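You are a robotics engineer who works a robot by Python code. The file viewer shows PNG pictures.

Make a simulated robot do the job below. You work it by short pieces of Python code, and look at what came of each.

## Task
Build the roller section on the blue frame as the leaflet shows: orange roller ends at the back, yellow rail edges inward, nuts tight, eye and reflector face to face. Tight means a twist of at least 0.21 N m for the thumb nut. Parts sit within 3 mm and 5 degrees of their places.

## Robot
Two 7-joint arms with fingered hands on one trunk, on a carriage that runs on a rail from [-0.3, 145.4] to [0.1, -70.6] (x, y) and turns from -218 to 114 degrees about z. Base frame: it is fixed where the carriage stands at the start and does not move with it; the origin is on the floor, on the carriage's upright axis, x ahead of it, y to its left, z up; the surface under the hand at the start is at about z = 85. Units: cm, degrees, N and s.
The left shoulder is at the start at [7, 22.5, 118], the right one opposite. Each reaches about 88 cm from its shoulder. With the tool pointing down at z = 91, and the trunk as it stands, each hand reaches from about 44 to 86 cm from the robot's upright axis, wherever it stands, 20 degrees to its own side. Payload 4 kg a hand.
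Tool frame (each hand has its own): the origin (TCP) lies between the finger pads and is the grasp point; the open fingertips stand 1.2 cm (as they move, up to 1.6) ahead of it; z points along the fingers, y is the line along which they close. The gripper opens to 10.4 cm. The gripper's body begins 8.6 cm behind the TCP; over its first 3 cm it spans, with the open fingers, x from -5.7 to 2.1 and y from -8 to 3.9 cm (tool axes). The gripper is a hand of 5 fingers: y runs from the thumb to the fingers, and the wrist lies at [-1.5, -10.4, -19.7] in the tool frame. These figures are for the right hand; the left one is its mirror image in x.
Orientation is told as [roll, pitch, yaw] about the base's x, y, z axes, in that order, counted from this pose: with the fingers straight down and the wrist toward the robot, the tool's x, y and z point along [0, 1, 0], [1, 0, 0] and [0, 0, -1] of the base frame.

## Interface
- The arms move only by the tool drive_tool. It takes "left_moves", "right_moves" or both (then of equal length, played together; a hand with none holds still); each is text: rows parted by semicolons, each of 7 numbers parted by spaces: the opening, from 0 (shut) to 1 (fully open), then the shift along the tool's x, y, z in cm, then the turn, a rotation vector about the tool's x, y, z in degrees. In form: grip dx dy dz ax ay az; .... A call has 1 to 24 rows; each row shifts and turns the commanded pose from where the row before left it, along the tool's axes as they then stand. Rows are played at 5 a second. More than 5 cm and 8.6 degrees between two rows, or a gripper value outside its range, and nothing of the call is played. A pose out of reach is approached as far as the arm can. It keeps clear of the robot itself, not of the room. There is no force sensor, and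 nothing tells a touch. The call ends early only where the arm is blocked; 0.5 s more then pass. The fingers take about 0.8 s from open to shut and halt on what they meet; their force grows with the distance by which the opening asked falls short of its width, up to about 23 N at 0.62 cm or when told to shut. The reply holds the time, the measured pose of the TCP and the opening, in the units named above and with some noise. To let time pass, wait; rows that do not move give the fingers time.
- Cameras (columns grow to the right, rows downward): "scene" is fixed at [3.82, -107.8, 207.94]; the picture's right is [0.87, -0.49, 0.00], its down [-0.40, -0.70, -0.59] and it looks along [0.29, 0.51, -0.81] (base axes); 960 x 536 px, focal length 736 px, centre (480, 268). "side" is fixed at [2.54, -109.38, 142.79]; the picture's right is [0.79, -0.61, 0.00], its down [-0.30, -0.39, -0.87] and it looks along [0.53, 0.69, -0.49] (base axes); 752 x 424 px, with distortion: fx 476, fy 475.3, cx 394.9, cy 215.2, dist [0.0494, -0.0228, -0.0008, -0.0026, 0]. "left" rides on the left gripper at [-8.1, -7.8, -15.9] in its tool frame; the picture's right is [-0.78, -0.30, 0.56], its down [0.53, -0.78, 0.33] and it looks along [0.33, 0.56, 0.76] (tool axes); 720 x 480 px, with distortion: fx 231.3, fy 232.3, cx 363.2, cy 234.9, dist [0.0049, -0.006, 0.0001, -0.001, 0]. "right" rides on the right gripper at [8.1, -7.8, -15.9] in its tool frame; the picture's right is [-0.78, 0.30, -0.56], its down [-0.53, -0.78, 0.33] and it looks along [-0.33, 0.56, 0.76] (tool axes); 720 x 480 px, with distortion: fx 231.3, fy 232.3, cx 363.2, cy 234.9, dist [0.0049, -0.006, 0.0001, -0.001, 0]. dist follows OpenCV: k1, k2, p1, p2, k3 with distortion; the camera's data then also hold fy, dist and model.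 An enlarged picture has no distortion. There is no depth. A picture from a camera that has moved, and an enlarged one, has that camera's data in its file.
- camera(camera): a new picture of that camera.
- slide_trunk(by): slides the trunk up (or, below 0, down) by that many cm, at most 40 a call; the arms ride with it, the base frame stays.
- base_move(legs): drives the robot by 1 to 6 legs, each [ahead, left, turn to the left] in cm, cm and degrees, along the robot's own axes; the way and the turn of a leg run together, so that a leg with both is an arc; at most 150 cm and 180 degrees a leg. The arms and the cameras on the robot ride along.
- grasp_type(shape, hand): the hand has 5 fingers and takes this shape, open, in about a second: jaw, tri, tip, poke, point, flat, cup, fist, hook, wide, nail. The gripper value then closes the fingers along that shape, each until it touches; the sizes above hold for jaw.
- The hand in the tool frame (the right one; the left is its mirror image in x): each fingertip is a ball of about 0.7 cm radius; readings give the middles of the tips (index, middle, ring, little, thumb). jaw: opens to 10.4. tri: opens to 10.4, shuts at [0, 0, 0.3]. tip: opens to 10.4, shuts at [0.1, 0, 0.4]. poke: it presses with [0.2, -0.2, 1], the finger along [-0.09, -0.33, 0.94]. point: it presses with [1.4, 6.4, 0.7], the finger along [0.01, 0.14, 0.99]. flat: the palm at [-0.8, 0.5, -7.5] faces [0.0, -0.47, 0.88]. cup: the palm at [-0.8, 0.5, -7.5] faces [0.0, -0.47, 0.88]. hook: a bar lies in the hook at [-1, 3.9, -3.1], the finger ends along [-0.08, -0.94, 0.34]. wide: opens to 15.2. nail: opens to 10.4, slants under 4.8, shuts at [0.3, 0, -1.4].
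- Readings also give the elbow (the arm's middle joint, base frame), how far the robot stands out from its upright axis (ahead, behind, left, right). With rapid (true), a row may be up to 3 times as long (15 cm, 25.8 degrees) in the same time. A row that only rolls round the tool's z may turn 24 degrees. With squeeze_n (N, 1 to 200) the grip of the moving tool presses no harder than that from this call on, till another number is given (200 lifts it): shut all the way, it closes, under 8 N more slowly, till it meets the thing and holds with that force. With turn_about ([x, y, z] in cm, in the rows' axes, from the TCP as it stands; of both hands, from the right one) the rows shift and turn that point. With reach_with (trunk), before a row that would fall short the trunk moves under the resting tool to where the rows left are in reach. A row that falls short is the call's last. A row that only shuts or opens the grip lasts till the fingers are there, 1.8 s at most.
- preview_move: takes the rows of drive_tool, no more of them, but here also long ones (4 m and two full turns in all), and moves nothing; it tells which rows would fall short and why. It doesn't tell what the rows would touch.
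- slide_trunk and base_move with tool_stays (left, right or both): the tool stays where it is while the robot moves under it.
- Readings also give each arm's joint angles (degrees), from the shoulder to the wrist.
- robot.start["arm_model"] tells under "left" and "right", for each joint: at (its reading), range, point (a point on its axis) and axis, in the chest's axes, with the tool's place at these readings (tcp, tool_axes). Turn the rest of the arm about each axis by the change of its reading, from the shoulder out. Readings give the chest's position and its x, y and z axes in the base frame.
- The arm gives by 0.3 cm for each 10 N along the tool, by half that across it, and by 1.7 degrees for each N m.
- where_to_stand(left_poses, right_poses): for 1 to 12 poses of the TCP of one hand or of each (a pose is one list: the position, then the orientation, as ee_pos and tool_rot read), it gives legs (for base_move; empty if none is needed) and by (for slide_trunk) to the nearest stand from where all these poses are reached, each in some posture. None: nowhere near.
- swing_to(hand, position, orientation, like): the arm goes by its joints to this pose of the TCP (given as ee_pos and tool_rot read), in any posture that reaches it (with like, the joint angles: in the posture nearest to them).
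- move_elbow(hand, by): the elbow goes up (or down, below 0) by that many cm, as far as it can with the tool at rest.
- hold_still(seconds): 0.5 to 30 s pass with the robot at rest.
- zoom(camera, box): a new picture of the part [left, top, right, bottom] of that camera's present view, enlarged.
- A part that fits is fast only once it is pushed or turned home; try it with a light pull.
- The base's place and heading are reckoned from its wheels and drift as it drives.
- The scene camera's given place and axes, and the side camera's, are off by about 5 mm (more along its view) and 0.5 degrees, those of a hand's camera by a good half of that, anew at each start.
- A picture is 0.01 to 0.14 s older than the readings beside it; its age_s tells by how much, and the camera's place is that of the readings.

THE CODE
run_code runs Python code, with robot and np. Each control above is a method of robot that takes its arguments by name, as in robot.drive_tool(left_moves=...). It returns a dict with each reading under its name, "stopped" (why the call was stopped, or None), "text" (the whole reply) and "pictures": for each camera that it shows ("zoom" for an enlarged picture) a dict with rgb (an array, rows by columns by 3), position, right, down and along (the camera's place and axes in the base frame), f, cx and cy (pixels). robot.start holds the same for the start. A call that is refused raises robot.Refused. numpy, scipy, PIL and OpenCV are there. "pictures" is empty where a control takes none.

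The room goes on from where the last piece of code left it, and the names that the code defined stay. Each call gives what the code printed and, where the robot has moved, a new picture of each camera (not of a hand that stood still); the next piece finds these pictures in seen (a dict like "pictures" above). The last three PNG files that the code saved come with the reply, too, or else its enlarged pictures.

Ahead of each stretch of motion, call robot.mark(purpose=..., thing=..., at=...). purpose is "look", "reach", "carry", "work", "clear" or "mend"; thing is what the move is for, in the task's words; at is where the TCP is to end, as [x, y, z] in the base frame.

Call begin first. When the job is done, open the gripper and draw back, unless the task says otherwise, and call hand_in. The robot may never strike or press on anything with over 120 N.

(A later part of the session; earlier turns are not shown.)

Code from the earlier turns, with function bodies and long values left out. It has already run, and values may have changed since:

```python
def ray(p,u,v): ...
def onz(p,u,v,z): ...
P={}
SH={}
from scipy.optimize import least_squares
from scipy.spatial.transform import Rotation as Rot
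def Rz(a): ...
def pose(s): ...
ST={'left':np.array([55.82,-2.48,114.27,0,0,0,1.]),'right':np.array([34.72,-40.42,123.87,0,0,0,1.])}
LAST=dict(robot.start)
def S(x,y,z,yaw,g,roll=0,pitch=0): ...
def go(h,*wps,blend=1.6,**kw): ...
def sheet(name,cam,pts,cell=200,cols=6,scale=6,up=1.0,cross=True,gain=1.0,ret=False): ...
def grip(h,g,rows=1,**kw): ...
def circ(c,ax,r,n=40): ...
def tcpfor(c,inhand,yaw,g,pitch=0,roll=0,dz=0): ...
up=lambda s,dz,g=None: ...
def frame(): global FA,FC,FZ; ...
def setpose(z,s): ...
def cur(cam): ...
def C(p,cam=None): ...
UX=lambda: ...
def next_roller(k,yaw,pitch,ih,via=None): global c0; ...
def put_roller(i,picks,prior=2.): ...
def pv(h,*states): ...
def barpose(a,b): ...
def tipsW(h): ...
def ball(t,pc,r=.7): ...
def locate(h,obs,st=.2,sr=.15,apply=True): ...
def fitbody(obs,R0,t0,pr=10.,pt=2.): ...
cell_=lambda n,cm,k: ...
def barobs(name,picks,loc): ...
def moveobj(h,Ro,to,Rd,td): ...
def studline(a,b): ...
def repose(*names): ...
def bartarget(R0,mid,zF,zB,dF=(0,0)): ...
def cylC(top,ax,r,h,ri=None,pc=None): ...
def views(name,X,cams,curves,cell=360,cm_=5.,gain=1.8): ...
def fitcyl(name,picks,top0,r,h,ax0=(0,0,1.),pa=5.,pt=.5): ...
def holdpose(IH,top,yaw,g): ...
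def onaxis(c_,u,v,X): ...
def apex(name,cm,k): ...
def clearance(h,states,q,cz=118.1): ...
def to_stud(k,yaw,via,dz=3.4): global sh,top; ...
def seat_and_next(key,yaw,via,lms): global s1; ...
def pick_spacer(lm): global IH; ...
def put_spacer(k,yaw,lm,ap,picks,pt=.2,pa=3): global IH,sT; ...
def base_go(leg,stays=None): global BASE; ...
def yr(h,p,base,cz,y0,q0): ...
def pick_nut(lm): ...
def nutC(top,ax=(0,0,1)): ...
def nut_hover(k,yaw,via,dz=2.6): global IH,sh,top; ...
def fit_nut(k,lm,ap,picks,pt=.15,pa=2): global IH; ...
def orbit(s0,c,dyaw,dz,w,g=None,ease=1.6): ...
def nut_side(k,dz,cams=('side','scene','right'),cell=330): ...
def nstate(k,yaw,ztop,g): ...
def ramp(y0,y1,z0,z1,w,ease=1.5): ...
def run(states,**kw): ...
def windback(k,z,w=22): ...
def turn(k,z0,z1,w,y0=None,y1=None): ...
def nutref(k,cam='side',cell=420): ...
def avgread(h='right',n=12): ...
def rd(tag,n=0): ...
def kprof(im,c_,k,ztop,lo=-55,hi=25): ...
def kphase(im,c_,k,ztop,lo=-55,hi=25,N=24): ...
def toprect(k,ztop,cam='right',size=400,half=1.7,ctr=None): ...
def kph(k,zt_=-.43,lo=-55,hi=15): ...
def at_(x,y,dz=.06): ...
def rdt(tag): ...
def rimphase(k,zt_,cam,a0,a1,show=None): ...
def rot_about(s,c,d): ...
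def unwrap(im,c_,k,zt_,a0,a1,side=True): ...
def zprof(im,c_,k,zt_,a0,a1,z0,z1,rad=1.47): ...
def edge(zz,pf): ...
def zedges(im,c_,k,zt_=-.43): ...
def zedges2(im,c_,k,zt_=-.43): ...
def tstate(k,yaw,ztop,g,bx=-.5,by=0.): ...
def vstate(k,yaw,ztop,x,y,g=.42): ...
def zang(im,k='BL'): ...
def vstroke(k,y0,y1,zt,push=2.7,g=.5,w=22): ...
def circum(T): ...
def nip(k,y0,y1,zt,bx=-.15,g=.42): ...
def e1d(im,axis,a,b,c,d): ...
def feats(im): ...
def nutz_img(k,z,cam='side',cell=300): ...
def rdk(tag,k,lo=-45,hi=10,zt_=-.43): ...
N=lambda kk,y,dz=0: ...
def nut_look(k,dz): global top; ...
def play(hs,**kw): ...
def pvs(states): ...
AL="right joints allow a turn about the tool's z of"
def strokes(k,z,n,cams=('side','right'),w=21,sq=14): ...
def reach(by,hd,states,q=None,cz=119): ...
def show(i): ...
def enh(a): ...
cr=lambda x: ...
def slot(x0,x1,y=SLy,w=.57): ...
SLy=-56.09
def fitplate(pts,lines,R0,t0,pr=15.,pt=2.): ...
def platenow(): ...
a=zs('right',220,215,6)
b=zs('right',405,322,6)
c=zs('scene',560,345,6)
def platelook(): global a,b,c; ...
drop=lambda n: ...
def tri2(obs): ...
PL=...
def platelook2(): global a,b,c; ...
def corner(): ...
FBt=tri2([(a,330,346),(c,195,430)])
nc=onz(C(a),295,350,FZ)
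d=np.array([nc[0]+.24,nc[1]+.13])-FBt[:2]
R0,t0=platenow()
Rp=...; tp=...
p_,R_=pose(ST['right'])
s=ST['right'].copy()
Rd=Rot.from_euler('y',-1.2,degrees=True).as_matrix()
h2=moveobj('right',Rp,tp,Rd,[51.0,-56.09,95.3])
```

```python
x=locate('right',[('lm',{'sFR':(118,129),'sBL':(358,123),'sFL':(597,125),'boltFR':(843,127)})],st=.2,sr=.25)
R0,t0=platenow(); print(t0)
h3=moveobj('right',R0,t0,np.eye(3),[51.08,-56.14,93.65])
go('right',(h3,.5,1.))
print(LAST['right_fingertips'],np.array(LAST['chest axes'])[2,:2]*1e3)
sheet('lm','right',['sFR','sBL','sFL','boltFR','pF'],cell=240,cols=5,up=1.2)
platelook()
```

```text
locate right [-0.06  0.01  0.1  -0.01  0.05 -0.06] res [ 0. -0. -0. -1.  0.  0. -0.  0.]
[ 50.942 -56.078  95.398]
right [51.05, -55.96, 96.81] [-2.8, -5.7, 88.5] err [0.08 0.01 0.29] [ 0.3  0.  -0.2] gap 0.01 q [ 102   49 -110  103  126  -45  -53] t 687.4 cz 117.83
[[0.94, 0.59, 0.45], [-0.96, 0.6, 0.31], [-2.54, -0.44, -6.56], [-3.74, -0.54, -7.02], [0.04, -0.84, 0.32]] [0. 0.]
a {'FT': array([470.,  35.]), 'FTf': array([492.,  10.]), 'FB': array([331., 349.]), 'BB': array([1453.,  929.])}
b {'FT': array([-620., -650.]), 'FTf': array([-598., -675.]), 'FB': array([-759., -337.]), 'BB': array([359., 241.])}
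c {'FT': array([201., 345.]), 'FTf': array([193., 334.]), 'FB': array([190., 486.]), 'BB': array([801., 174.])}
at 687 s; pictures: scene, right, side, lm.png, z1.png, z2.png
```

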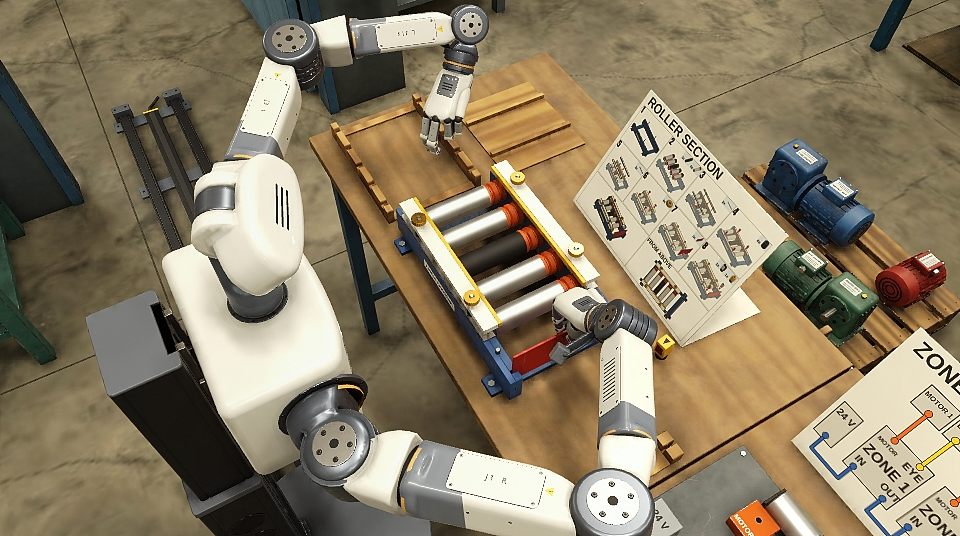

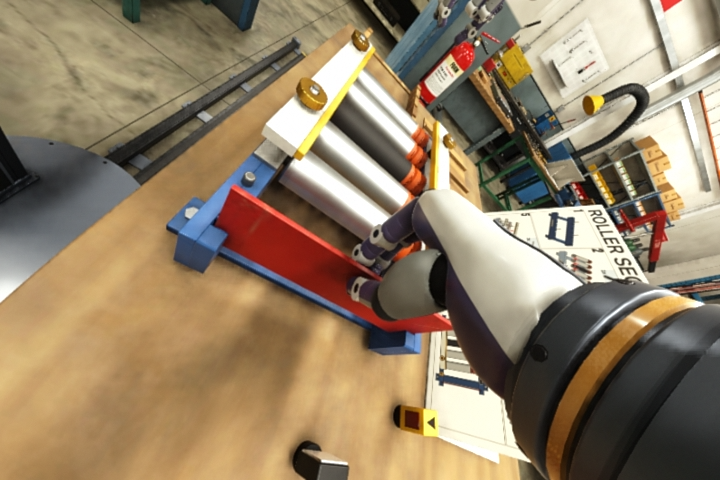

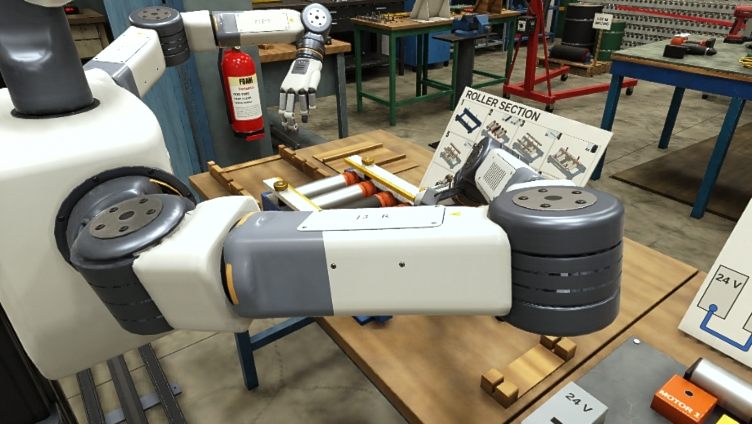

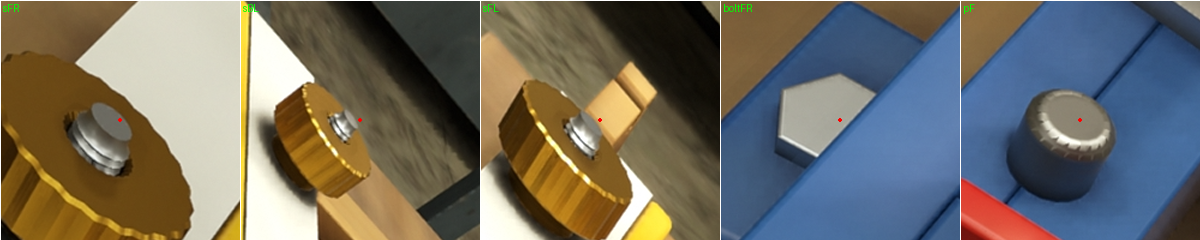

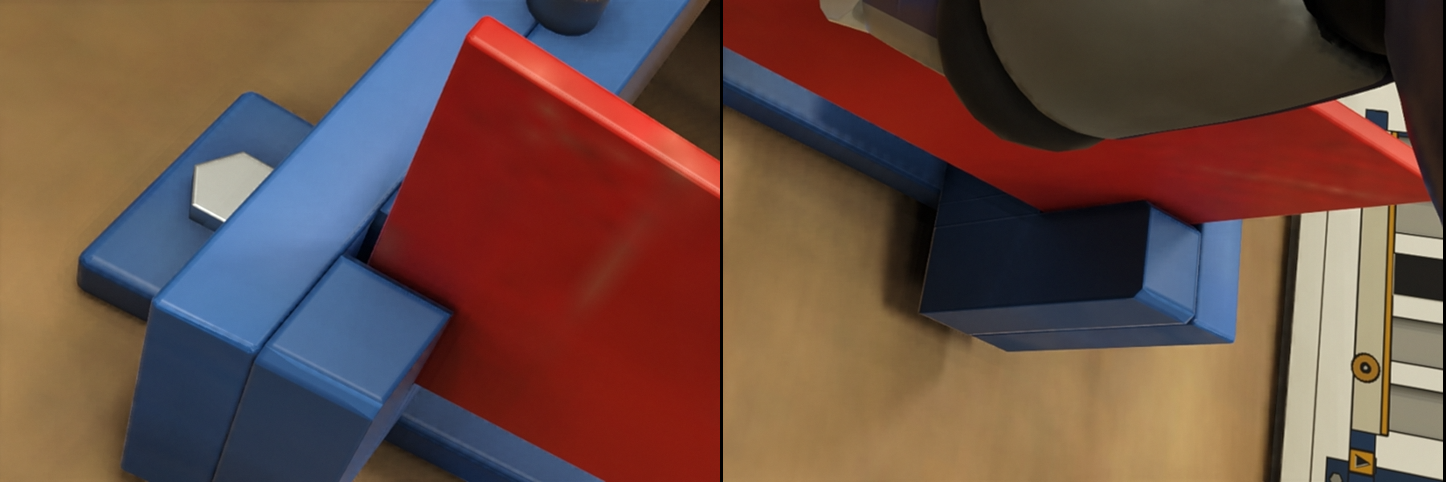

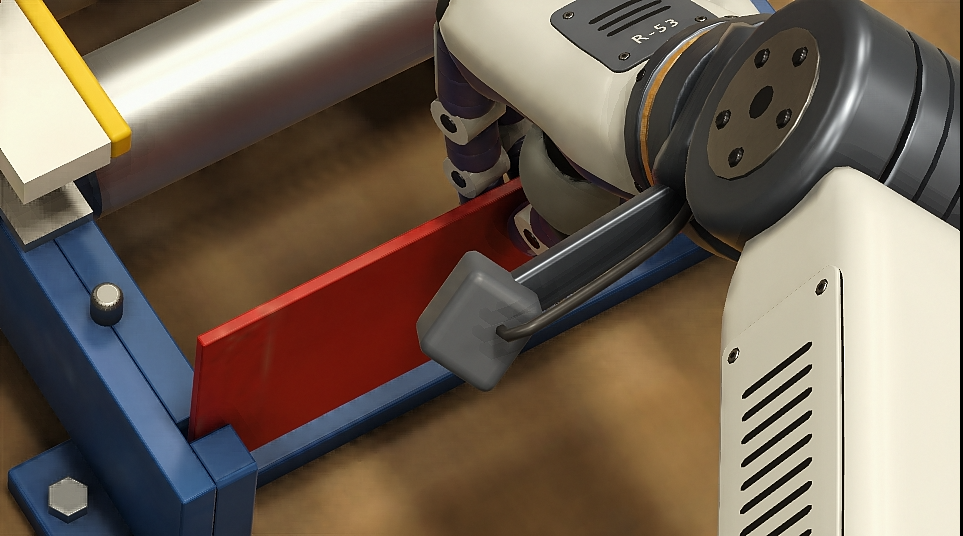

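```python
cmd=ST['right'].copy()
x=locate('right',[('lm',{'sFR':(112,122),'sBL':(352,119),'sFL':(589,119),'pF':(1076,116)})],st=.25,sr=.25)
setpose(a,ST['right']); setpose(b,ST['right'])
R0,t0=platenow()
Rp,tp=fitplate([(a,'FT',468,39),(c,'FT',204,346),(c,'FTf',198,336)],
 [(a,'FT','BT',720,195),(a,'FB','FT',368,263),(a,'FB','BB',610,482),(b,'FB','BB',0,47),(b,'FB','BB',1043-723,211),(b,'BB','BT',1437-723,202),(b,'BB','BT',1201-723,223),(b,'FTf','BTf',1338-723,100),(c,'FB','BB',432,360),(c,'FB','BB',252,451),(c,'FTf','BTf',460,205)],R0,t0)
print({n:(Rp@np.array(PL[n])+tp).round(2) for n in ['FB','BB','FT','BT']})
print('front seam',onz(C(a),343,254,FZ).round(2),'back seam',onz(C(b),1201-723,231,FZ).round(2))
views('v1',[69.1,-63.6,88],['right','scene','side'],[],cell=420,cm_=7,gain=1.5)
views('v2',[57.2,-68.95,88],['right','scene','side'],[],cell=420,cm_=7,gain=2.)
```

```text
locate right [ 0.05 -0.1   0.1   0.09 -0.02 -0.16] res [-0. -2. -1. -1.  2.  1. -1.  2.]
plate t [ 51.13 -56.18  93.76] rot [ 1.28  0.1  -0.01] sd [0.01 0.02 0.05 0.15 0.19 0.11] res [-1. -1.  1. -1. -0. -2. -1. -1. -1.  1. -1. -0.  1. -0.  1.  1.  1.]
{'FB': array([ 39.81, -56.28,  89.51]), 'BB': array([ 62.43, -56.29,  89.47]), 'FT': array([ 39.82, -56.47,  98.05]), 'BT': array([ 62.44, -56.48,  98.01])}
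front seam [ 39.54 -56.48  92.5 ] back seam [ 62.59 -56.46  92.5 ]
at 687 s; pictures: v1.png, v2.png
```

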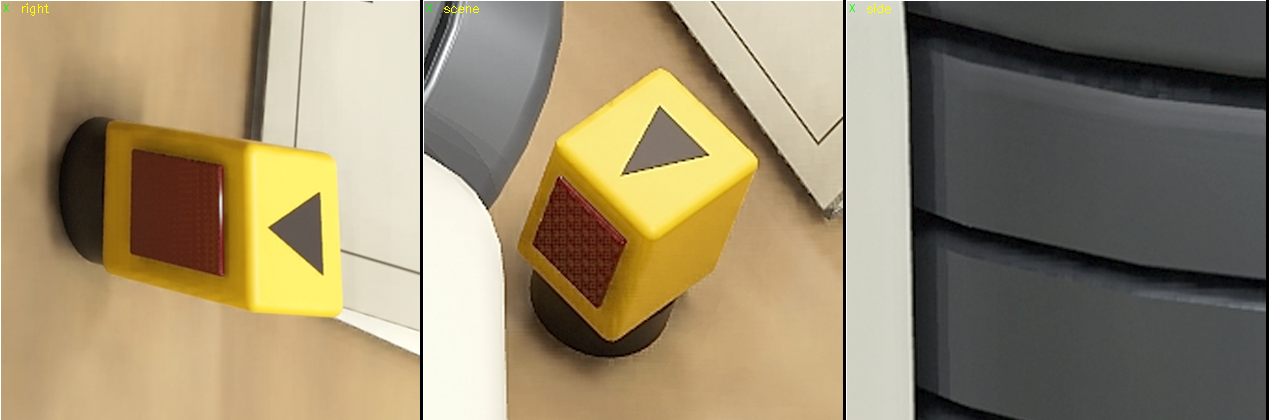

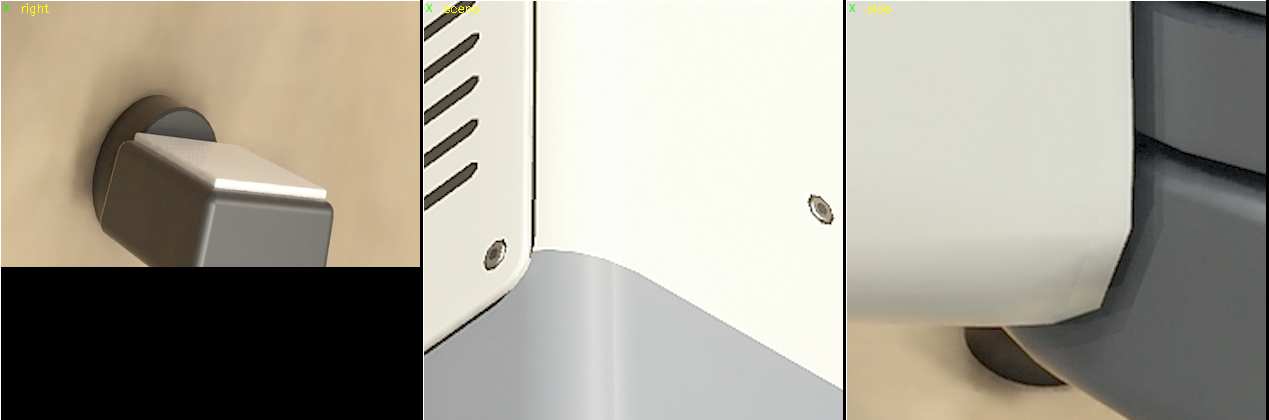

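```python
cr,cs=SH['v1right']['cells']['X'],SH['v1scene']['cells']['X']
E={n:tri2([(cr,*u),(cs,*v)]) for n,u,v in [('tip',(268,228),(621,175)),('l',(319,192),(660,107)),('r',(323,276),(708,155)),('c1',(250,141),(554,146)),('c2',(336,154),(660,68)),('c3',(343,317),(759,160)),('c4',(252,309),(654,238))]}
print({n:v.round(2) for n,v in E.items()})
d=E['tip']-(E['l']+E['r'])/2; print('az',np.degrees(np.arctan2(d[1],d[0])),'centre',np.mean([E[n] for n in('c1','c2','c3','c4')],0).round(2))
ST['right']=cmd.copy(); s=ST['right'].copy()
RFc=np.array([57.2,-68.95]); EYc=np.array([69.1,-63.6])
seq1=[up(s,4,.3),S(*RFc,100,0,.3),S(*RFc,93,-88,.3),S(*RFc,89.4,-88,.3),S(*RFc,104,-70,.3),S(62.44,-51.38,104,0,.3),S(62.44,-51.38,96.7,0,.3),S(62.44,-51.38,102,0,.3),S(*EYc,101,6,.3),S(*EYc,89.5,6,.3),S(62,-63,104,40,.3),S(39.63,-51.4,104,180,.3)]
seq2=[up(s,4,.3),S(*RFc,99,90,.3),S(*RFc,89.4,92,.3),S(*RFc,104,110,.3),S(62.44,-51.38,104,180,.3),S(62.44,-51.38,96.7,180,.3)]
print(pv('right',*seq1)); print(pv('right',*seq2))
clearance('right',[s]+seq1+[S(39.63,-51.4,96.7,180,.3)],np.array(LAST['right_joint angles']))
```

```text
{'tip': array([ 68.21, -63.74,  90.08]), 'l': array([ 69.63, -62.98,  90.07]), 'r': array([ 69.69, -64.16,  90.15]), 'c1': array([ 67.67, -62.63,  89.99]), 'c2': array([ 70.14, -62.33,  90.03]), 'c3': array([ 70.42, -64.63,  90.05]), 'c4': array([ 68.02, -64.91,  89.95])}
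az -173.40777202794465 centre [ 69.06 -63.63  90.01]
per 2: every row is in reach
per 4: right hand would fall short: row 20, 21, 22, 23, 24 (row 20: joint 5, 6 at its end (1 is at the shoulder); short by 4.5 cm and 17.0 degrees; no clear posture reaches the last pose from here; it does with the tool turned by [0.0, -30.0, 0.0] degrees about the base axes; with reach_with the robot looks for a place from which the r
[ 51. -56. 101.  89.] 0.0 [ 100   50 -102  104  124  -51  -48] elbow [ 30. -92. 122.] wrist [ 51. -68. 119.]
[ 57. -69. 100.   0.] 0.0 [ 94  59 -92 113  61 -70  60] elbow [ 27. -96. 119.] wrist [ 47. -71. 120.]
[ 57. -69.  93. -88.] 0.0 [  92   33 -102   91   71 -110  144] elbow [ 37. -84. 119.] wrist [ 55. -59. 113.]
[ 57. -69.  89. -88.] 0.0 [  90   32 -105   89   69 -106  146] elbow [ 37. -84. 118.] wrist [ 56. -59. 109.]
[ 57. -69. 104. -70.] 0.0 [ 109   37 -106   99   76 -107  127] elbow [ 34. -86. 127.] wrist [ 52. -60. 124.]
[ 62. -51. 104.   0.] 0.0 [104  28 -99  95  67 -73  73] elbow [ 37. -82. 125.] wrist [ 52. -53. 124.]
[ 62. -51.  97.   0.] 0.0 [  96   28 -101   96   58  -70   77] elbow [ 38. -82. 121.] wrist [ 52. -53. 116.]
[ 62. -51. 102.   0.] 0.0 [100  28 -97  96  63 -74  73] elbow [ 38. -82. 123.] wrist [ 52. -53. 122.]
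[ 69. -64. 101.   6.] 0.0 [ 95  39 -93  84  68 -63  45] elbow [ 35. -87. 120.] wrist [ 59. -66. 121.]
[ 69. -64.  90.   6.] 0.0 [ 83  38 -94  82  58 -54  50] elbow [ 35. -87. 115.] wrist [ 59. -66. 109.]
[ 62. -63. 104.  40.] 0.0 [ 91  49 -82  93  88 -62   5] elbow [ 31. -92. 119.] wrist [ 55. -71. 124.]
[ 40. -51. 104. 180.] 0.0 [  91   24  -82   97  129 -107  -99] elbow [ 39. -79. 119.] wrist [ 50. -50. 124.]
[ 40. -51.  97. 180.] 0.0 [  87   25  -89   98  123 -100 -103] elbow [ 39. -80. 116.] wrist [ 50. -50. 116.]
at 687 s; pictures: scene, side
```

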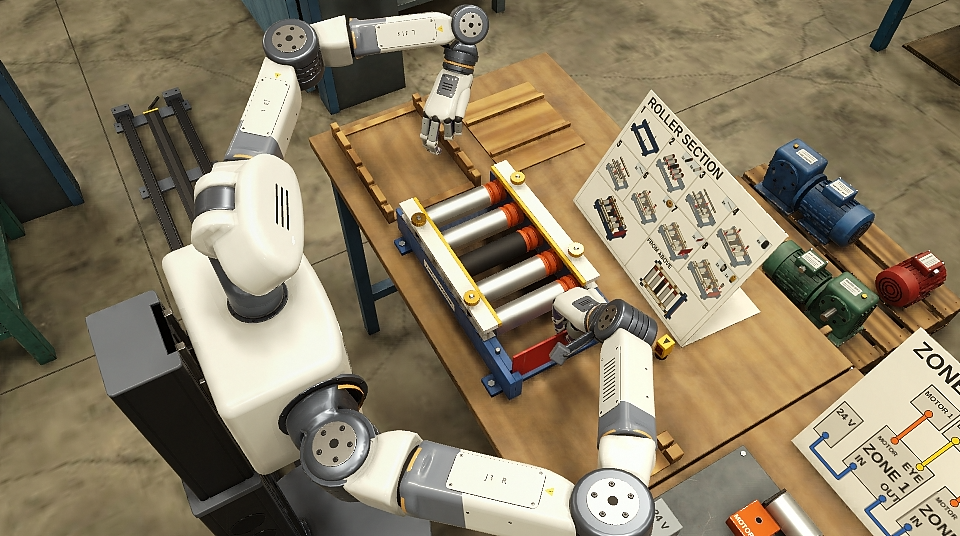

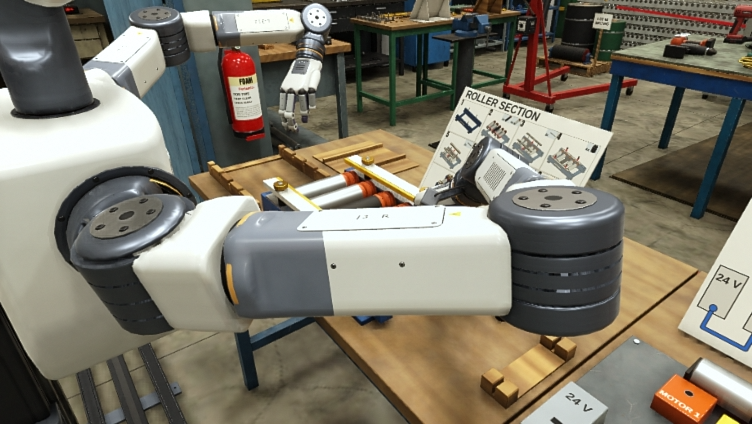

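```python
robot.mark(purpose='clear',thing='red end plate',at=[51.0,-56.0,100.5])
s=ST['right'].copy()
run([up(s,.25,.15),up(s,.3,.3)],rep=False)
go('right',(up(ST['right'],3.9),2.))
robot.mark(purpose='reach',thing='reflector',at=[57.2,-68.95,89.3])
go('right',S(55,-64,101.5,10,.3),S(57.2,-68.95,98,-65,.3),S(57.2,-68.95,92.4,-88,.3))
print(LAST[AL])
sheet('lm','right',['sFR','sBR','pF','pB','boltFR','eye','sBL','sFL'],cell=300,cols=4,up=1.5)
views('v2',[57.2,-68.95,88.3],['right','scene','side'],[],cell=420,cm_=7,gain=2.)
```

```text
right [50.98, -55.98, 100.71] [-2.8, -5.6, 88.5] err [ 0.01 -0.01 -0.01] [ 0.2  0.  -0.2] gap 3.19 q [ 106   49 -108  103  129  -48  -51] t 690.1 cz 117.84
right [57.1, -68.89, 92.41] [0.0, 0.0, -88.3] err [-0.1   0.06  0.01] [ 0.   0.  -0.3] gap 3.19 q [ 106   27 -125   90   85  -95  148] t 695.2 cz 117.98
[40.0, -110.0]
at 695 s; pictures: scene, right, side, lm.png, v2.png
```

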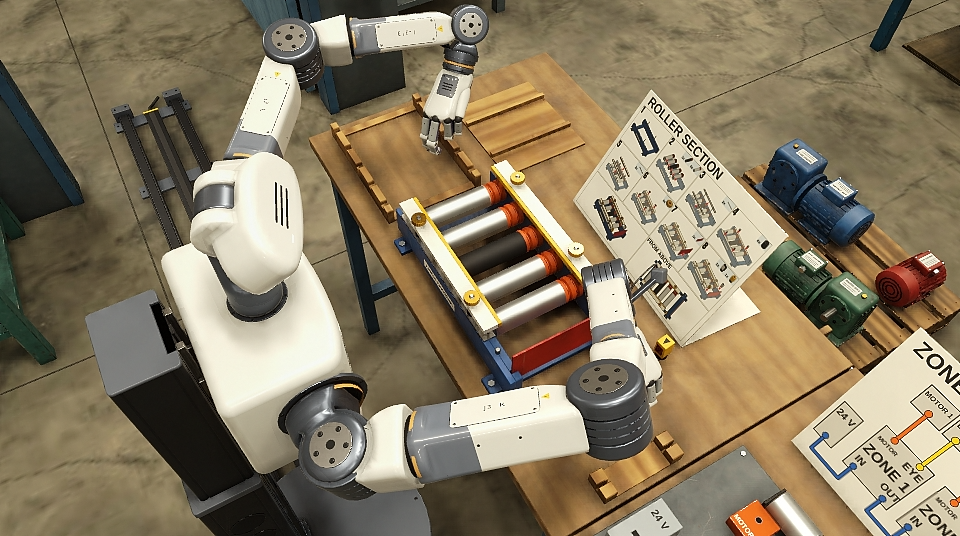

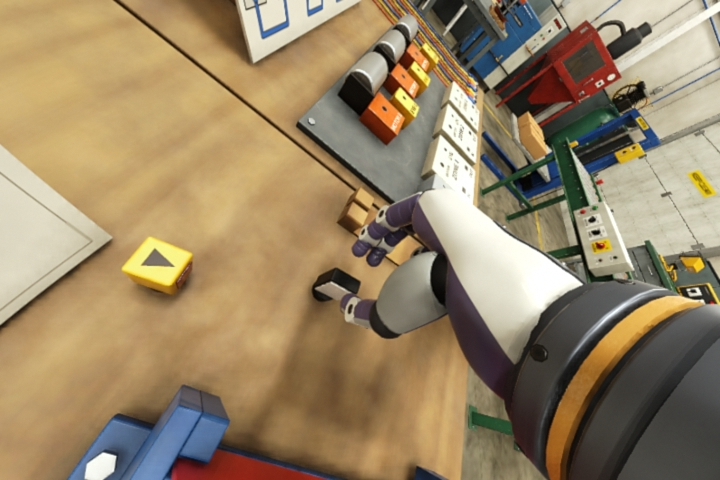

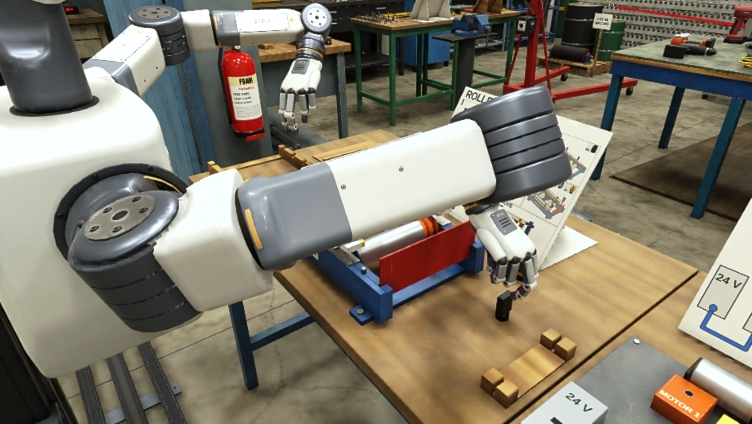

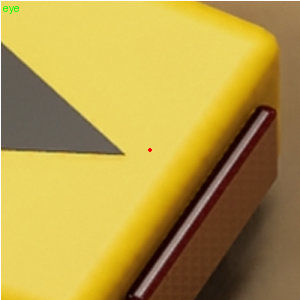

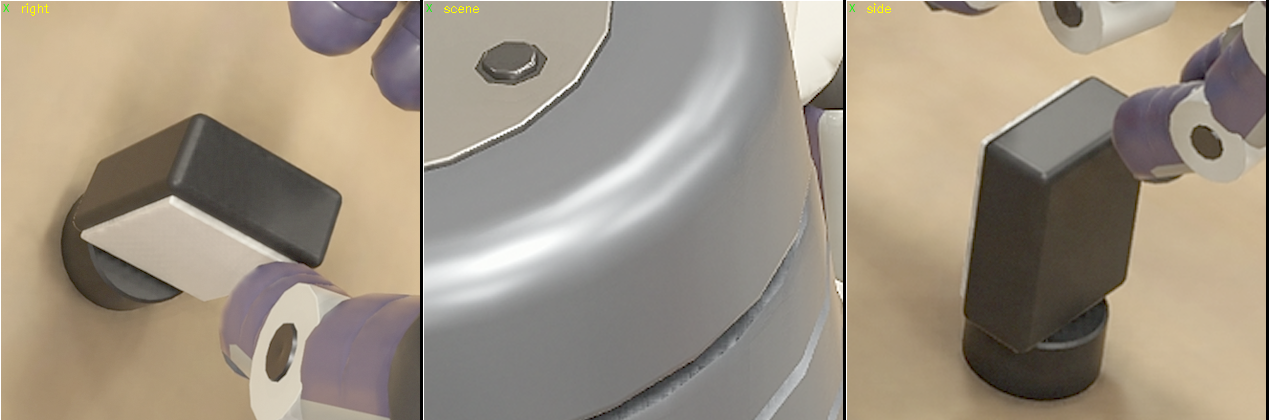

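```python
cr,cd=SH['v2right']['cells']['X'],SH['v2side']['cells']['X']
print('eye tip',onz(C(SH['lm']['cells']['eye']),126,155,90.05).round(2))
pr_=[onz(C(cr),u,v,90.1) for u,v in [(201,112),(168,188),(345,194),(322,271)]]; print(np.round(pr_,2),np.mean(pr_,0).round(2))
ps_=[onz(C(cd),u,v,90.1) for u,v in [(1045,180),(983,147),(1092,75)]]; print(np.round(ps_,2),((ps_[0]+ps_[2])/2).round(2))
print('tri',tri2([(cr,345,194),(cd,1045,180)]).round(2),tri2([(cr,168,188),(cd,1092,75)]).round(2))
```

```text
eye tip [ 68.36 -63.59  90.05]
[[ 58.71 -69.51  90.1 ]
 [ 58.68 -68.15  90.1 ]
 [ 55.83 -69.67  90.1 ]
 [ 55.73 -68.32  90.1 ]] [ 57.24 -68.91  90.1 ]
[[ 55.82 -69.65  90.1 ]
 [ 55.66 -68.43  90.1 ]
 [ 58.61 -68.26  90.1 ]] [ 57.22 -68.95  90.1 ]
tri [ 55.83 -69.66  90.11] [ 58.67 -68.2   90.03]
at 695 s; pictures: none, as the robot has not moved
```

```python
g0=tcpfor([57.23,-68.85,89.25],[-.02,-.12,0],-86.8,.3); print(g0)
go('right',(g0,1.6))
grip('right',0,squeeze_n=11,tips=True)
def reflC(R,t):
    W,T,H0,H1=1.45,.67,1.42,4.98
    cs=[]
    for z_ in (H0,H1): 
        q=np.array([[-W,-T,z_],[W,-T,z_],[W,T,z_],[-W,T,z_],[-W,-T,z_]]); cs.append(np.vstack([np.linspace(q[i],q[i+1],6) for i in range(4)]))
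    cs+=[circ([0,0,0],[0,0,1],1.15,36),circ([0,0,H0],[0,0,1],1.15,36)]
    return [c_@R.T+t for c_ in cs]
Rr0,tr0=Rz(3.2),np.array([57.23,-68.92,85.12])
views('v2',tr0+[0,0,2.8],['right','side'],reflC(Rr0,tr0),cell=480,cm_=7,gain=2.)
```

```text
[ 57.257 -68.969  89.25    0.      0.    -86.8     0.3  ]
right [57.27, -68.95, 89.25] [-0.1, 0.0, -87.0] err [0.01 0.02 0.  ] [-0.   0.1 -0.2] gap 3.19 q [ 103   26 -125   90   83  -92  148] t 696.2 cz 117.98
right [57.26, -68.95, 89.28] [-0.1, 0.1, -87.1] err [0.   0.02 0.03] [ 0.1  0.1 -0.3] gap 1.0 q [ 103   26 -125   90   83  -92  148] t 698.0 cz 117.98
   tips [[0.92, 1.12, 0.38], [-0.91, 0.94, 0.35], [-2.54, -0.73, -5.99], [-3.55, -0.69, -6.55], [-0.02, -1.32, 0.27]]
at 698 s; pictures: scene, right, side, v2.png
```

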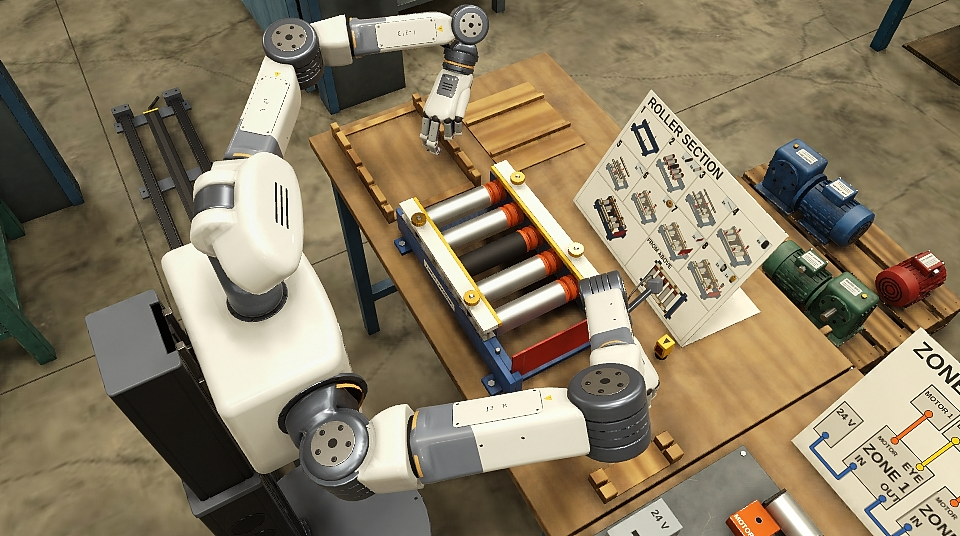

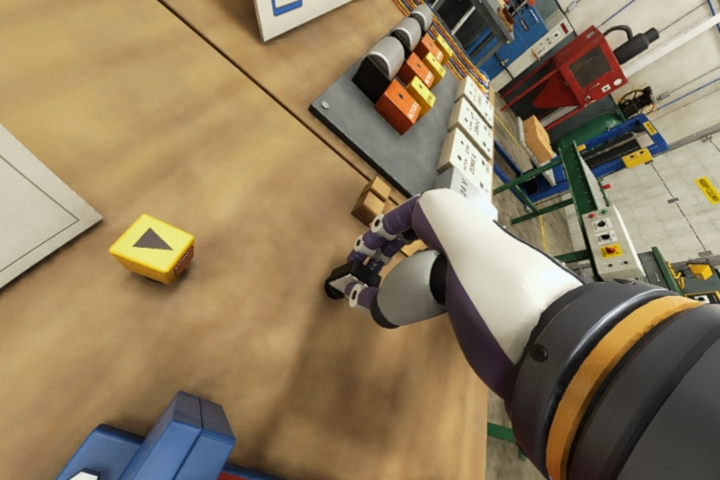

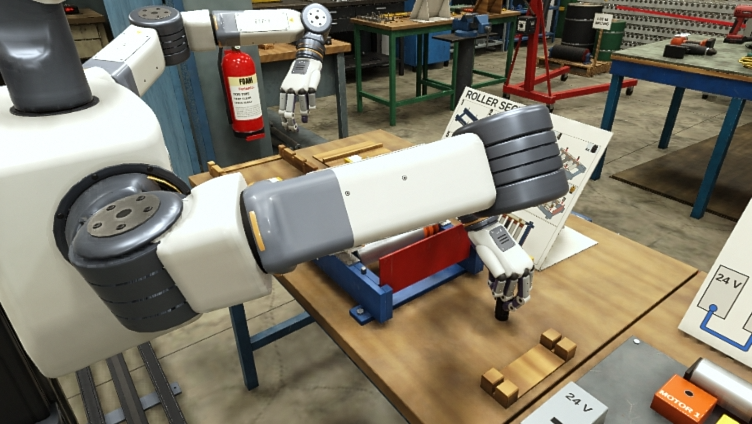

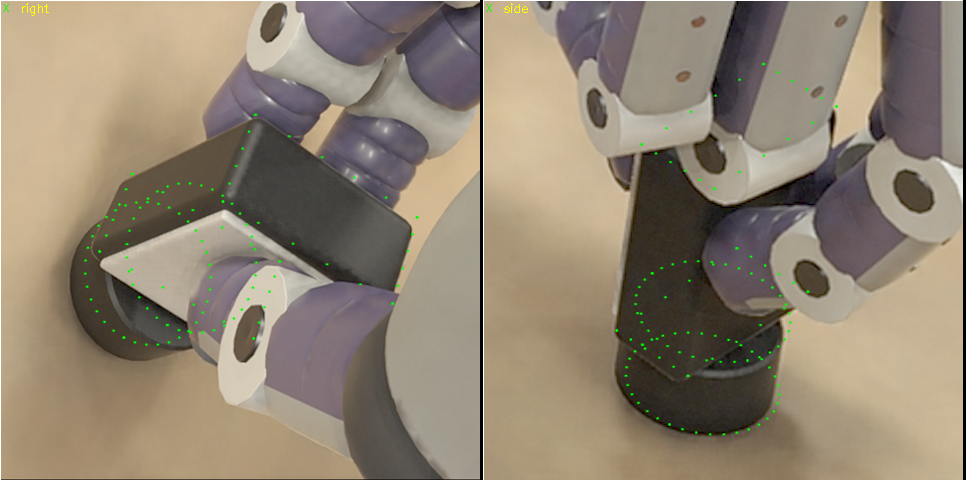

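```python
p_,R_=pose(ST['right']); IHr=(R_.T@Rr0,R_.T@(tr0-p_))
def objnow(IH_):
    p,R=pose(ST['right']); return R@IH_[0],p+R@IH_[1]
hv=moveobj('right',Rr0,tr0,Rz(90),[P['pB'][0],P['pB'][1],94.45]); print(hv)
robot.mark(purpose='carry',thing='reflector',at=[float(hv[0]),float(hv[1]),96.6])
s=ST['right'].copy()
go('right',(up(s,2.5),2.2),S(58.5,-65,102.5,-58,0),S(60.5,-58.5,104.2,-28,0),S(hv[0],hv[1]-.6,103.8,-6,0),(hv,2.6))
print(LAST['right_fingertips'])
sheet('lm','right',['sFR','sBR','pF','pB','boltFR','eye','sBL','sFL'],cell=300,cols=4,up=1.5)
Rr,tr=objnow(IHr)
views('v2',tr+[0,0,1.8],['right','scene','side'],reflC(Rr,tr),cell=480,cm_=8,gain=2.)
```

```text
[ 62.49  -51.358  98.58    0.      0.     -0.      0.   ]
right [62.58, -51.24, 98.73] [0.2, 0.1, -0.2] err [0.09 0.12 0.15] [ 0.2  0.1 -0.2] gap 1.06 q [ 110   24 -116   96   68  -60   82] t 701.5 cz 118.27
[[0.81, 1.12, 0.25], [-0.91, 0.94, 0.35], [-2.53, -0.43, -6.57], [-3.78, -0.67, -7.13], [0.11, -1.35, 0.37]]
at 702 s; pictures: scene, right, side, lm.png, v2.png
```

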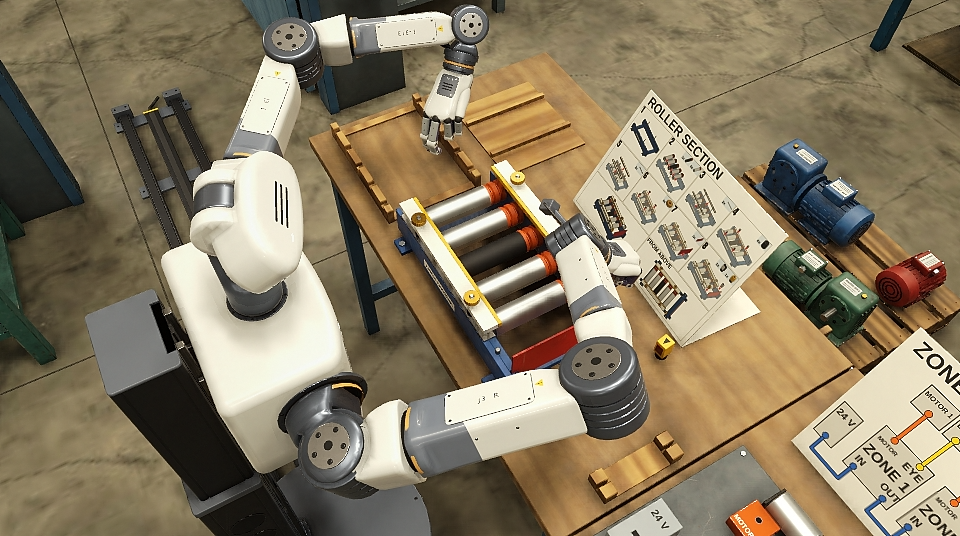

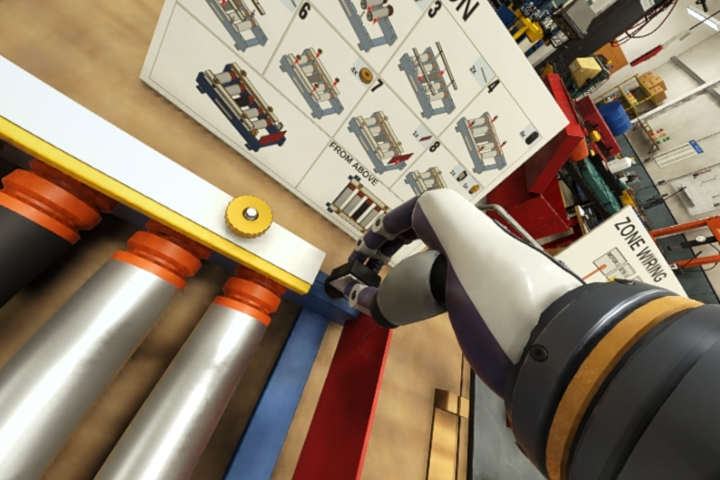

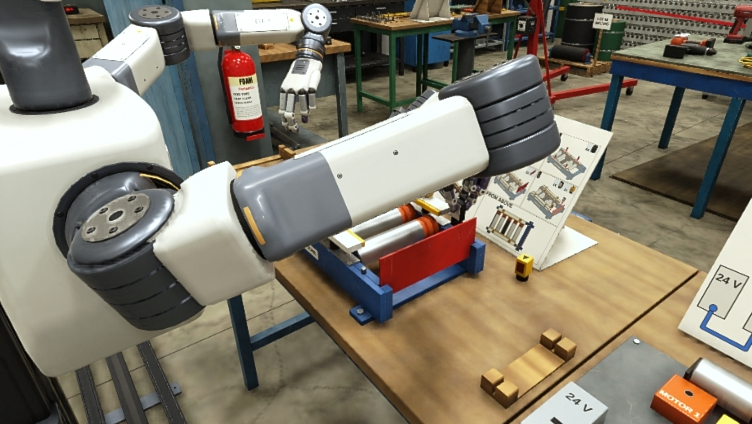

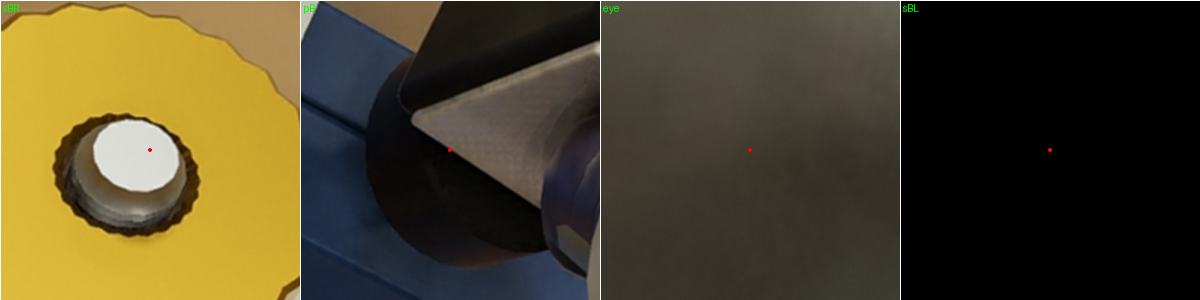

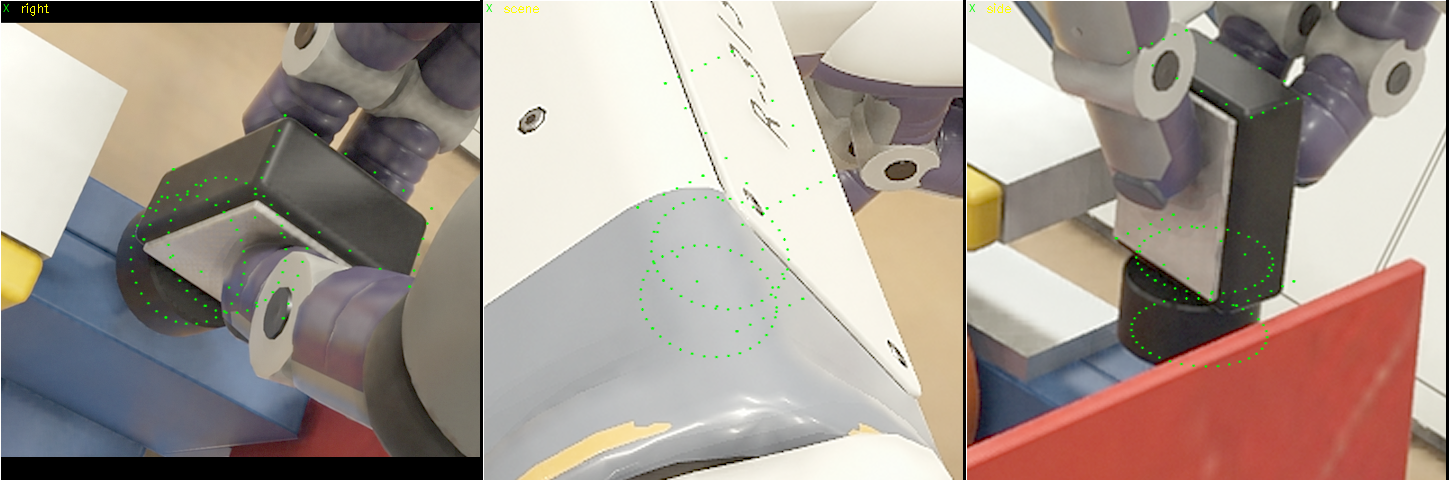

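```python
x=locate('right',[('lm',{'sBR':(137,156)})],st=.2,sr=.12)
Rr,tr=objnow(IHr); print(tr)
views('v2',tr+[0,0,2.3],['right','side'],[],cell=720,cm_=6.4,gain=2.6)
```

```text
locate right [ 0.08 -0.05  0.04  0.   -0.   -0.  ] res [ 0. -0.]
[ 62.52  -51.431  94.485]
at 702 s; pictures: v2.png
```

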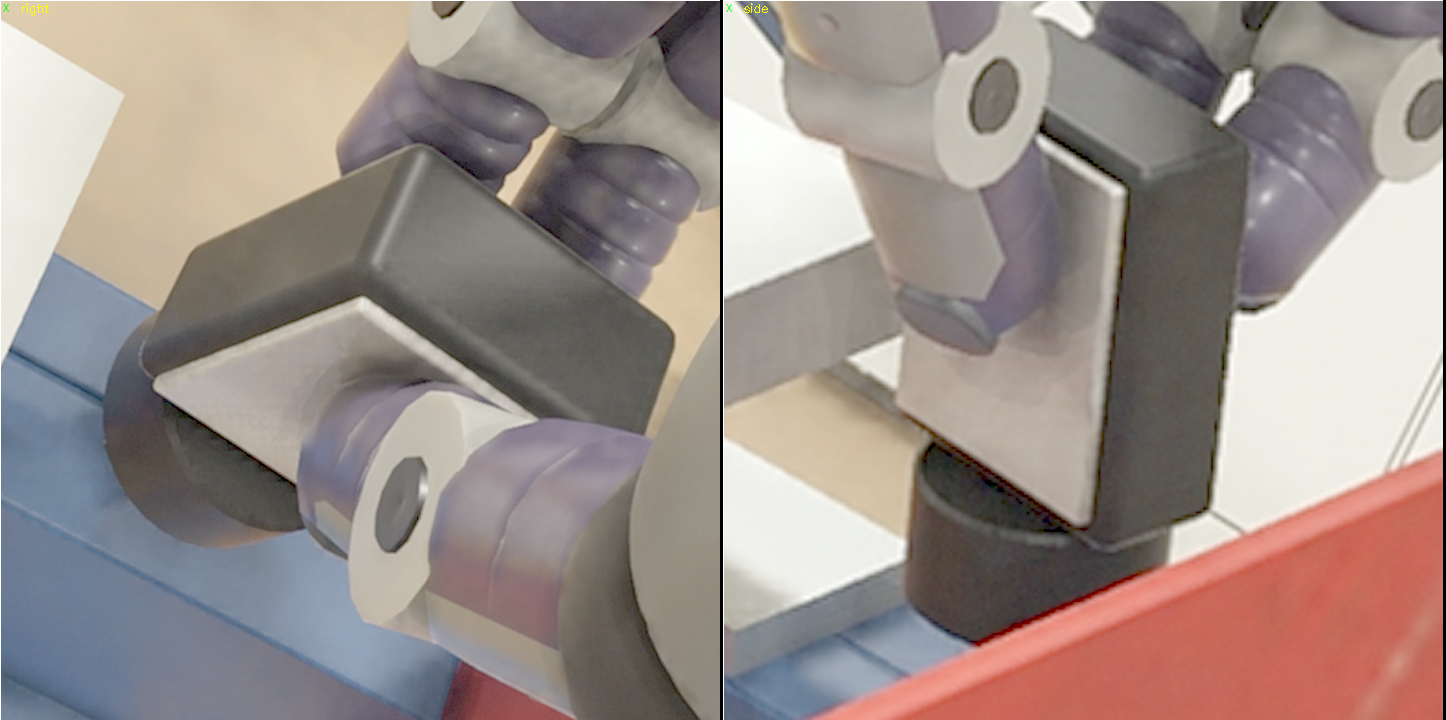

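```python
def fitpart(name,pts,rims,R0,t0,dims,dsig,feat,pr=8.,pt=.6,sig={'right':.02,'side':.035,'scene':.05}):
    """pts: (cam,featname,u,v); rims: (cam,kind,u,v) kind b/t/s of base cylinder (dims r,H0)"""
    keys=list(dims); d0=np.array([dims[k_] for k_ in keys]); ds=np.array([dsig.get(k_,.002) for k_ in keys])
    RY=lambda cm,u,v:(lambda o,d:(o,d/np.linalg.norm(d)))(*ray(C(SH[name+cm]['cells']['X']),u,v))
    Lp=[(RY(cm,u,v),f,cm) for cm,f,u,v in pts]; Lr=[(RY(cm,u,v),f,cm) for cm,f,u,v in rims]
    def mk(x): return Rot.from_rotvec(np.radians(x[3:6])).as_matrix()@R0,t0+x[:3],dict(zip(keys,d0+x[6:]))
    def res(x,raw=False):
        R,t,D=mk(x); F=feat(D); r=[];w=[]; a_=R[:,2]
        for (o,d),f,cm in Lp:
            e1=np.cross(d,[0,0,1.]); e1/=np.linalg.norm(e1); e2=np.cross(d,e1)
            if isinstance(f,tuple):
                A,B=R@F[f[0]]+t,R@F[f[1]]+t; n=np.cross(d,B-A); n/=np.linalg.norm(n); r.append((A-o)@n); w.append(sig[cm])
            else:
                v=R@F[f]+t-o; r+=[v@e1,v@e2]; w+=[sig[cm]*1.5]*2
        for (o,d),f,cm in Lr:
            if f=='s': n=np.cross(d,a_); n/=np.linalg.norm(n); r.append(abs((o-t)@n)-D['r'])
            else:
                c_=t+(D['H0'] if f=='t' else 0)*a_; X=o+d*((c_-o)@a_)/(d@a_); rad=X-c_; L_=np.linalg.norm(rad); tn=np.cross(a_,rad/L_); n=np.cross(d,tn); n/=np.linalg.norm(n)
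                r.append((L_-D['r'])*abs(n@rad/L_))
            w.append(sig[cm])
        r=np.array(r); return r if raw else np.concatenate([r/np.array(w),x[:3]/pt,x[3:6]/pr,x[6:]/ds])
    s=least_squares(res,np.zeros(6+len(keys))); sd=np.sqrt(np.diag(np.linalg.inv(s.jac.T@s.jac))); R,t,D=mk(s.x)
    print('t',t.round(2),'axis',R[:,2].round(3),'azx',round(np.degrees(np.arctan2(R[1,0],R[0,0])),2),'sd',sd[:6].round(2),{k_:round(v,2) for k_,v in D.items()},'res',res(s.x,True).round(2)); return R,t,D
def featR(D):
    F={}
    for a_,sx in (('p',1),('m',-1)):
        for b_,sy in (('f',1),('b',-1)):
            F['T'+b_+a_]=np.array([sx*D['W'],sy*D['T']+D['oy'],D['H1']]); F['B'+b_+a_]=np.array([sx*D['W'],sy*D['T']+D['oy'],D['H0']])
        F['wT'+a_]=np.array([sx*D['Ww'],D['Tw'],D['Hw1']]); F['wB'+a_]=np.array([sx*D['Ww'],D['Tw'],D['Hw0']])
    return F
DR=dict(W=1.45,T=.67,oy=0.,H0=1.42,H1=4.98,r=1.2,Ww=1.3,Tw=.8,Hw0=1.6,Hw1=4.8)
pts=[('right','Tbp',421,140),('right','Tfp',366,268),('right','Tbm',680,332),('right','Bbp',189,250),('right','Bfp',135,365),('right','wTp',363,300),('right','wBp',153,385),
     ('side','Tfm',1143,172),('side','Tbm',1250,141),('side','Bfm',1108,551),('side','Bbm',1213,516),('side','wTm',1120,191),('side','wBm',1085,527),('side','wBp',896,407)]
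rims=[('right','b',103,440),('right','b',130,505),('right','b',175,540),('right','b',215,548),('right','b',110,380),('right','t',185,470),('right','t',240,522),('right','t',275,530),
      ('side','s',905,560),('side','s',910,490),('side','s',1170,545),('side','b',908,600),('side','b',940,628),('side','b',975,642),('side','t',940,512),('side','t',1000,536)]
Rr,tr,DR2=fitpart('v2',pts,rims,Rr,tr,DR,dict(W=.08,T=.08,oy=.1,H0=.1,H1=.08,r=.08,Ww=.15,Tw=.15,Hw0=.15,Hw1=.15),featR)
print(P['pB'])
cr=SH['v2right']['cells']['X']; cd=SH['v2side']['cells']['X']
print('seam right',onz(C(cr),15,352,FZ).round(2),onz(C(cr),100,402,FZ).round(2),'inner edge',onz(C(cr),10,502,FZ).round(2),onz(C(cr),380,705,FZ).round(2),'outer',onz(C(cr),60,255,FZ).round(2),'seam side',onz(C(cd),845,635,FZ).round(2),onz(C(cd),915,670,FZ).round(2))
```

```text
t [ 62.24 -51.29  94.42] axis [ 0.019 -0.018  1.   ] azx 85.97 sd [0.02 0.01 0.03 0.24 0.34 0.47] {'W': np.float64(1.42), 'T': np.float64(0.62), 'oy': np.float64(-0.13), 'H0': np.float64(1.22), 'H1': np.float64(5.09), 'r': np.float64(1.18), 'Ww': np.float64(1.28), 'Tw': np.float64(0.67), 'Hw0': np.float64(1.5), 'Hw1': np.float64(4.94)} res [ 0.01 -0.    0.    0.01 -0.01  0.02  0.01 -0.01 -0.01  0.02  0.01  0.02 -0.01  0.    0.04  0.02  0.04 -0.01 -0.01  0.04 -0.01  0.04 -0.01 -0.03 -0.01 -0.
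  0.04 -0.02  0.01  0.01  0.   -0.01 -0.02 -0.01 -0.   -0.01  0.    0.02  0.01  0.01  0.   -0.01  0.06  0.04]
[ 62.44  -51.382  93.567]
seam right [ 62.61 -49.75  92.5 ] [ 62.59 -50.8   92.5 ] inner edge [ 61.25 -50.35  92.5 ] [ 61.18 -55.01  92.5 ] outer [ 63.76 -49.75  92.5 ] seam side [ 62.63 -48.53  92.5 ] [ 62.71 -49.4   92.5 ]
at 702 s; pictures: none, as the robot has not moved
```

```python
p_,R_=pose(ST['right']); IHr=(R_.T@Rr,R_.T@(tr-p_))
tgt=np.array([62.47,-51.38])
h1=moveobj('right',Rr,tr,Rz(90),[*tgt,93.9]); print(h1)
go('right',(h1,.4,2.),(up(h1,-.95),.4))
print(LAST['right_fingertips'],np.array(LAST['chest axes'])[2,:2]*1e3)
def reflC(R,t,D=None):
    D=D or DR2; F=featR(D); cs=[]
    for pre in 'TB':
        q=np.array([F[pre+n] for n in ('fp','fm','bm','bp','fp')]); cs.append(np.vstack([np.linspace(q[i],q[i+1],6) for i in range(4)]))
    cs+=[circ([0,0,0],[0,0,1],D['r'],36)]
    return [c_@R.T+t for c_ in cs]
Rr,tr=objnow(IHr)
sheet('lm','right',['sBR'],cell=300,cols=4,up=1.5)
views('v2',tr+[0,0,2.3],['right','side'],reflC(Rr,tr),cell=720,cm_=6.4,gain=2.6)
```

```text
[ 62.722 -51.403  98.099  -1.056  -1.075   4.025   0.   ]
right [62.64, -51.34, 97.08] [-0.9, -1.4, 3.8] err [-0.08  0.06 -0.07] [ 0.2 -0.3 -0.2] gap 1.06 q [ 108   24 -117   96   64  -57   80] t 703.2 cz 118.27
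[[0.81, 1.12, 0.25], [-0.91, 0.94, 0.35], [-2.53, -0.43, -6.57], [-3.78, -0.67, -7.13], [0.11, -1.35, 0.37]] [0.1 0. ]
at 703 s; pictures: scene, right, side, lm.png, v2.png
```

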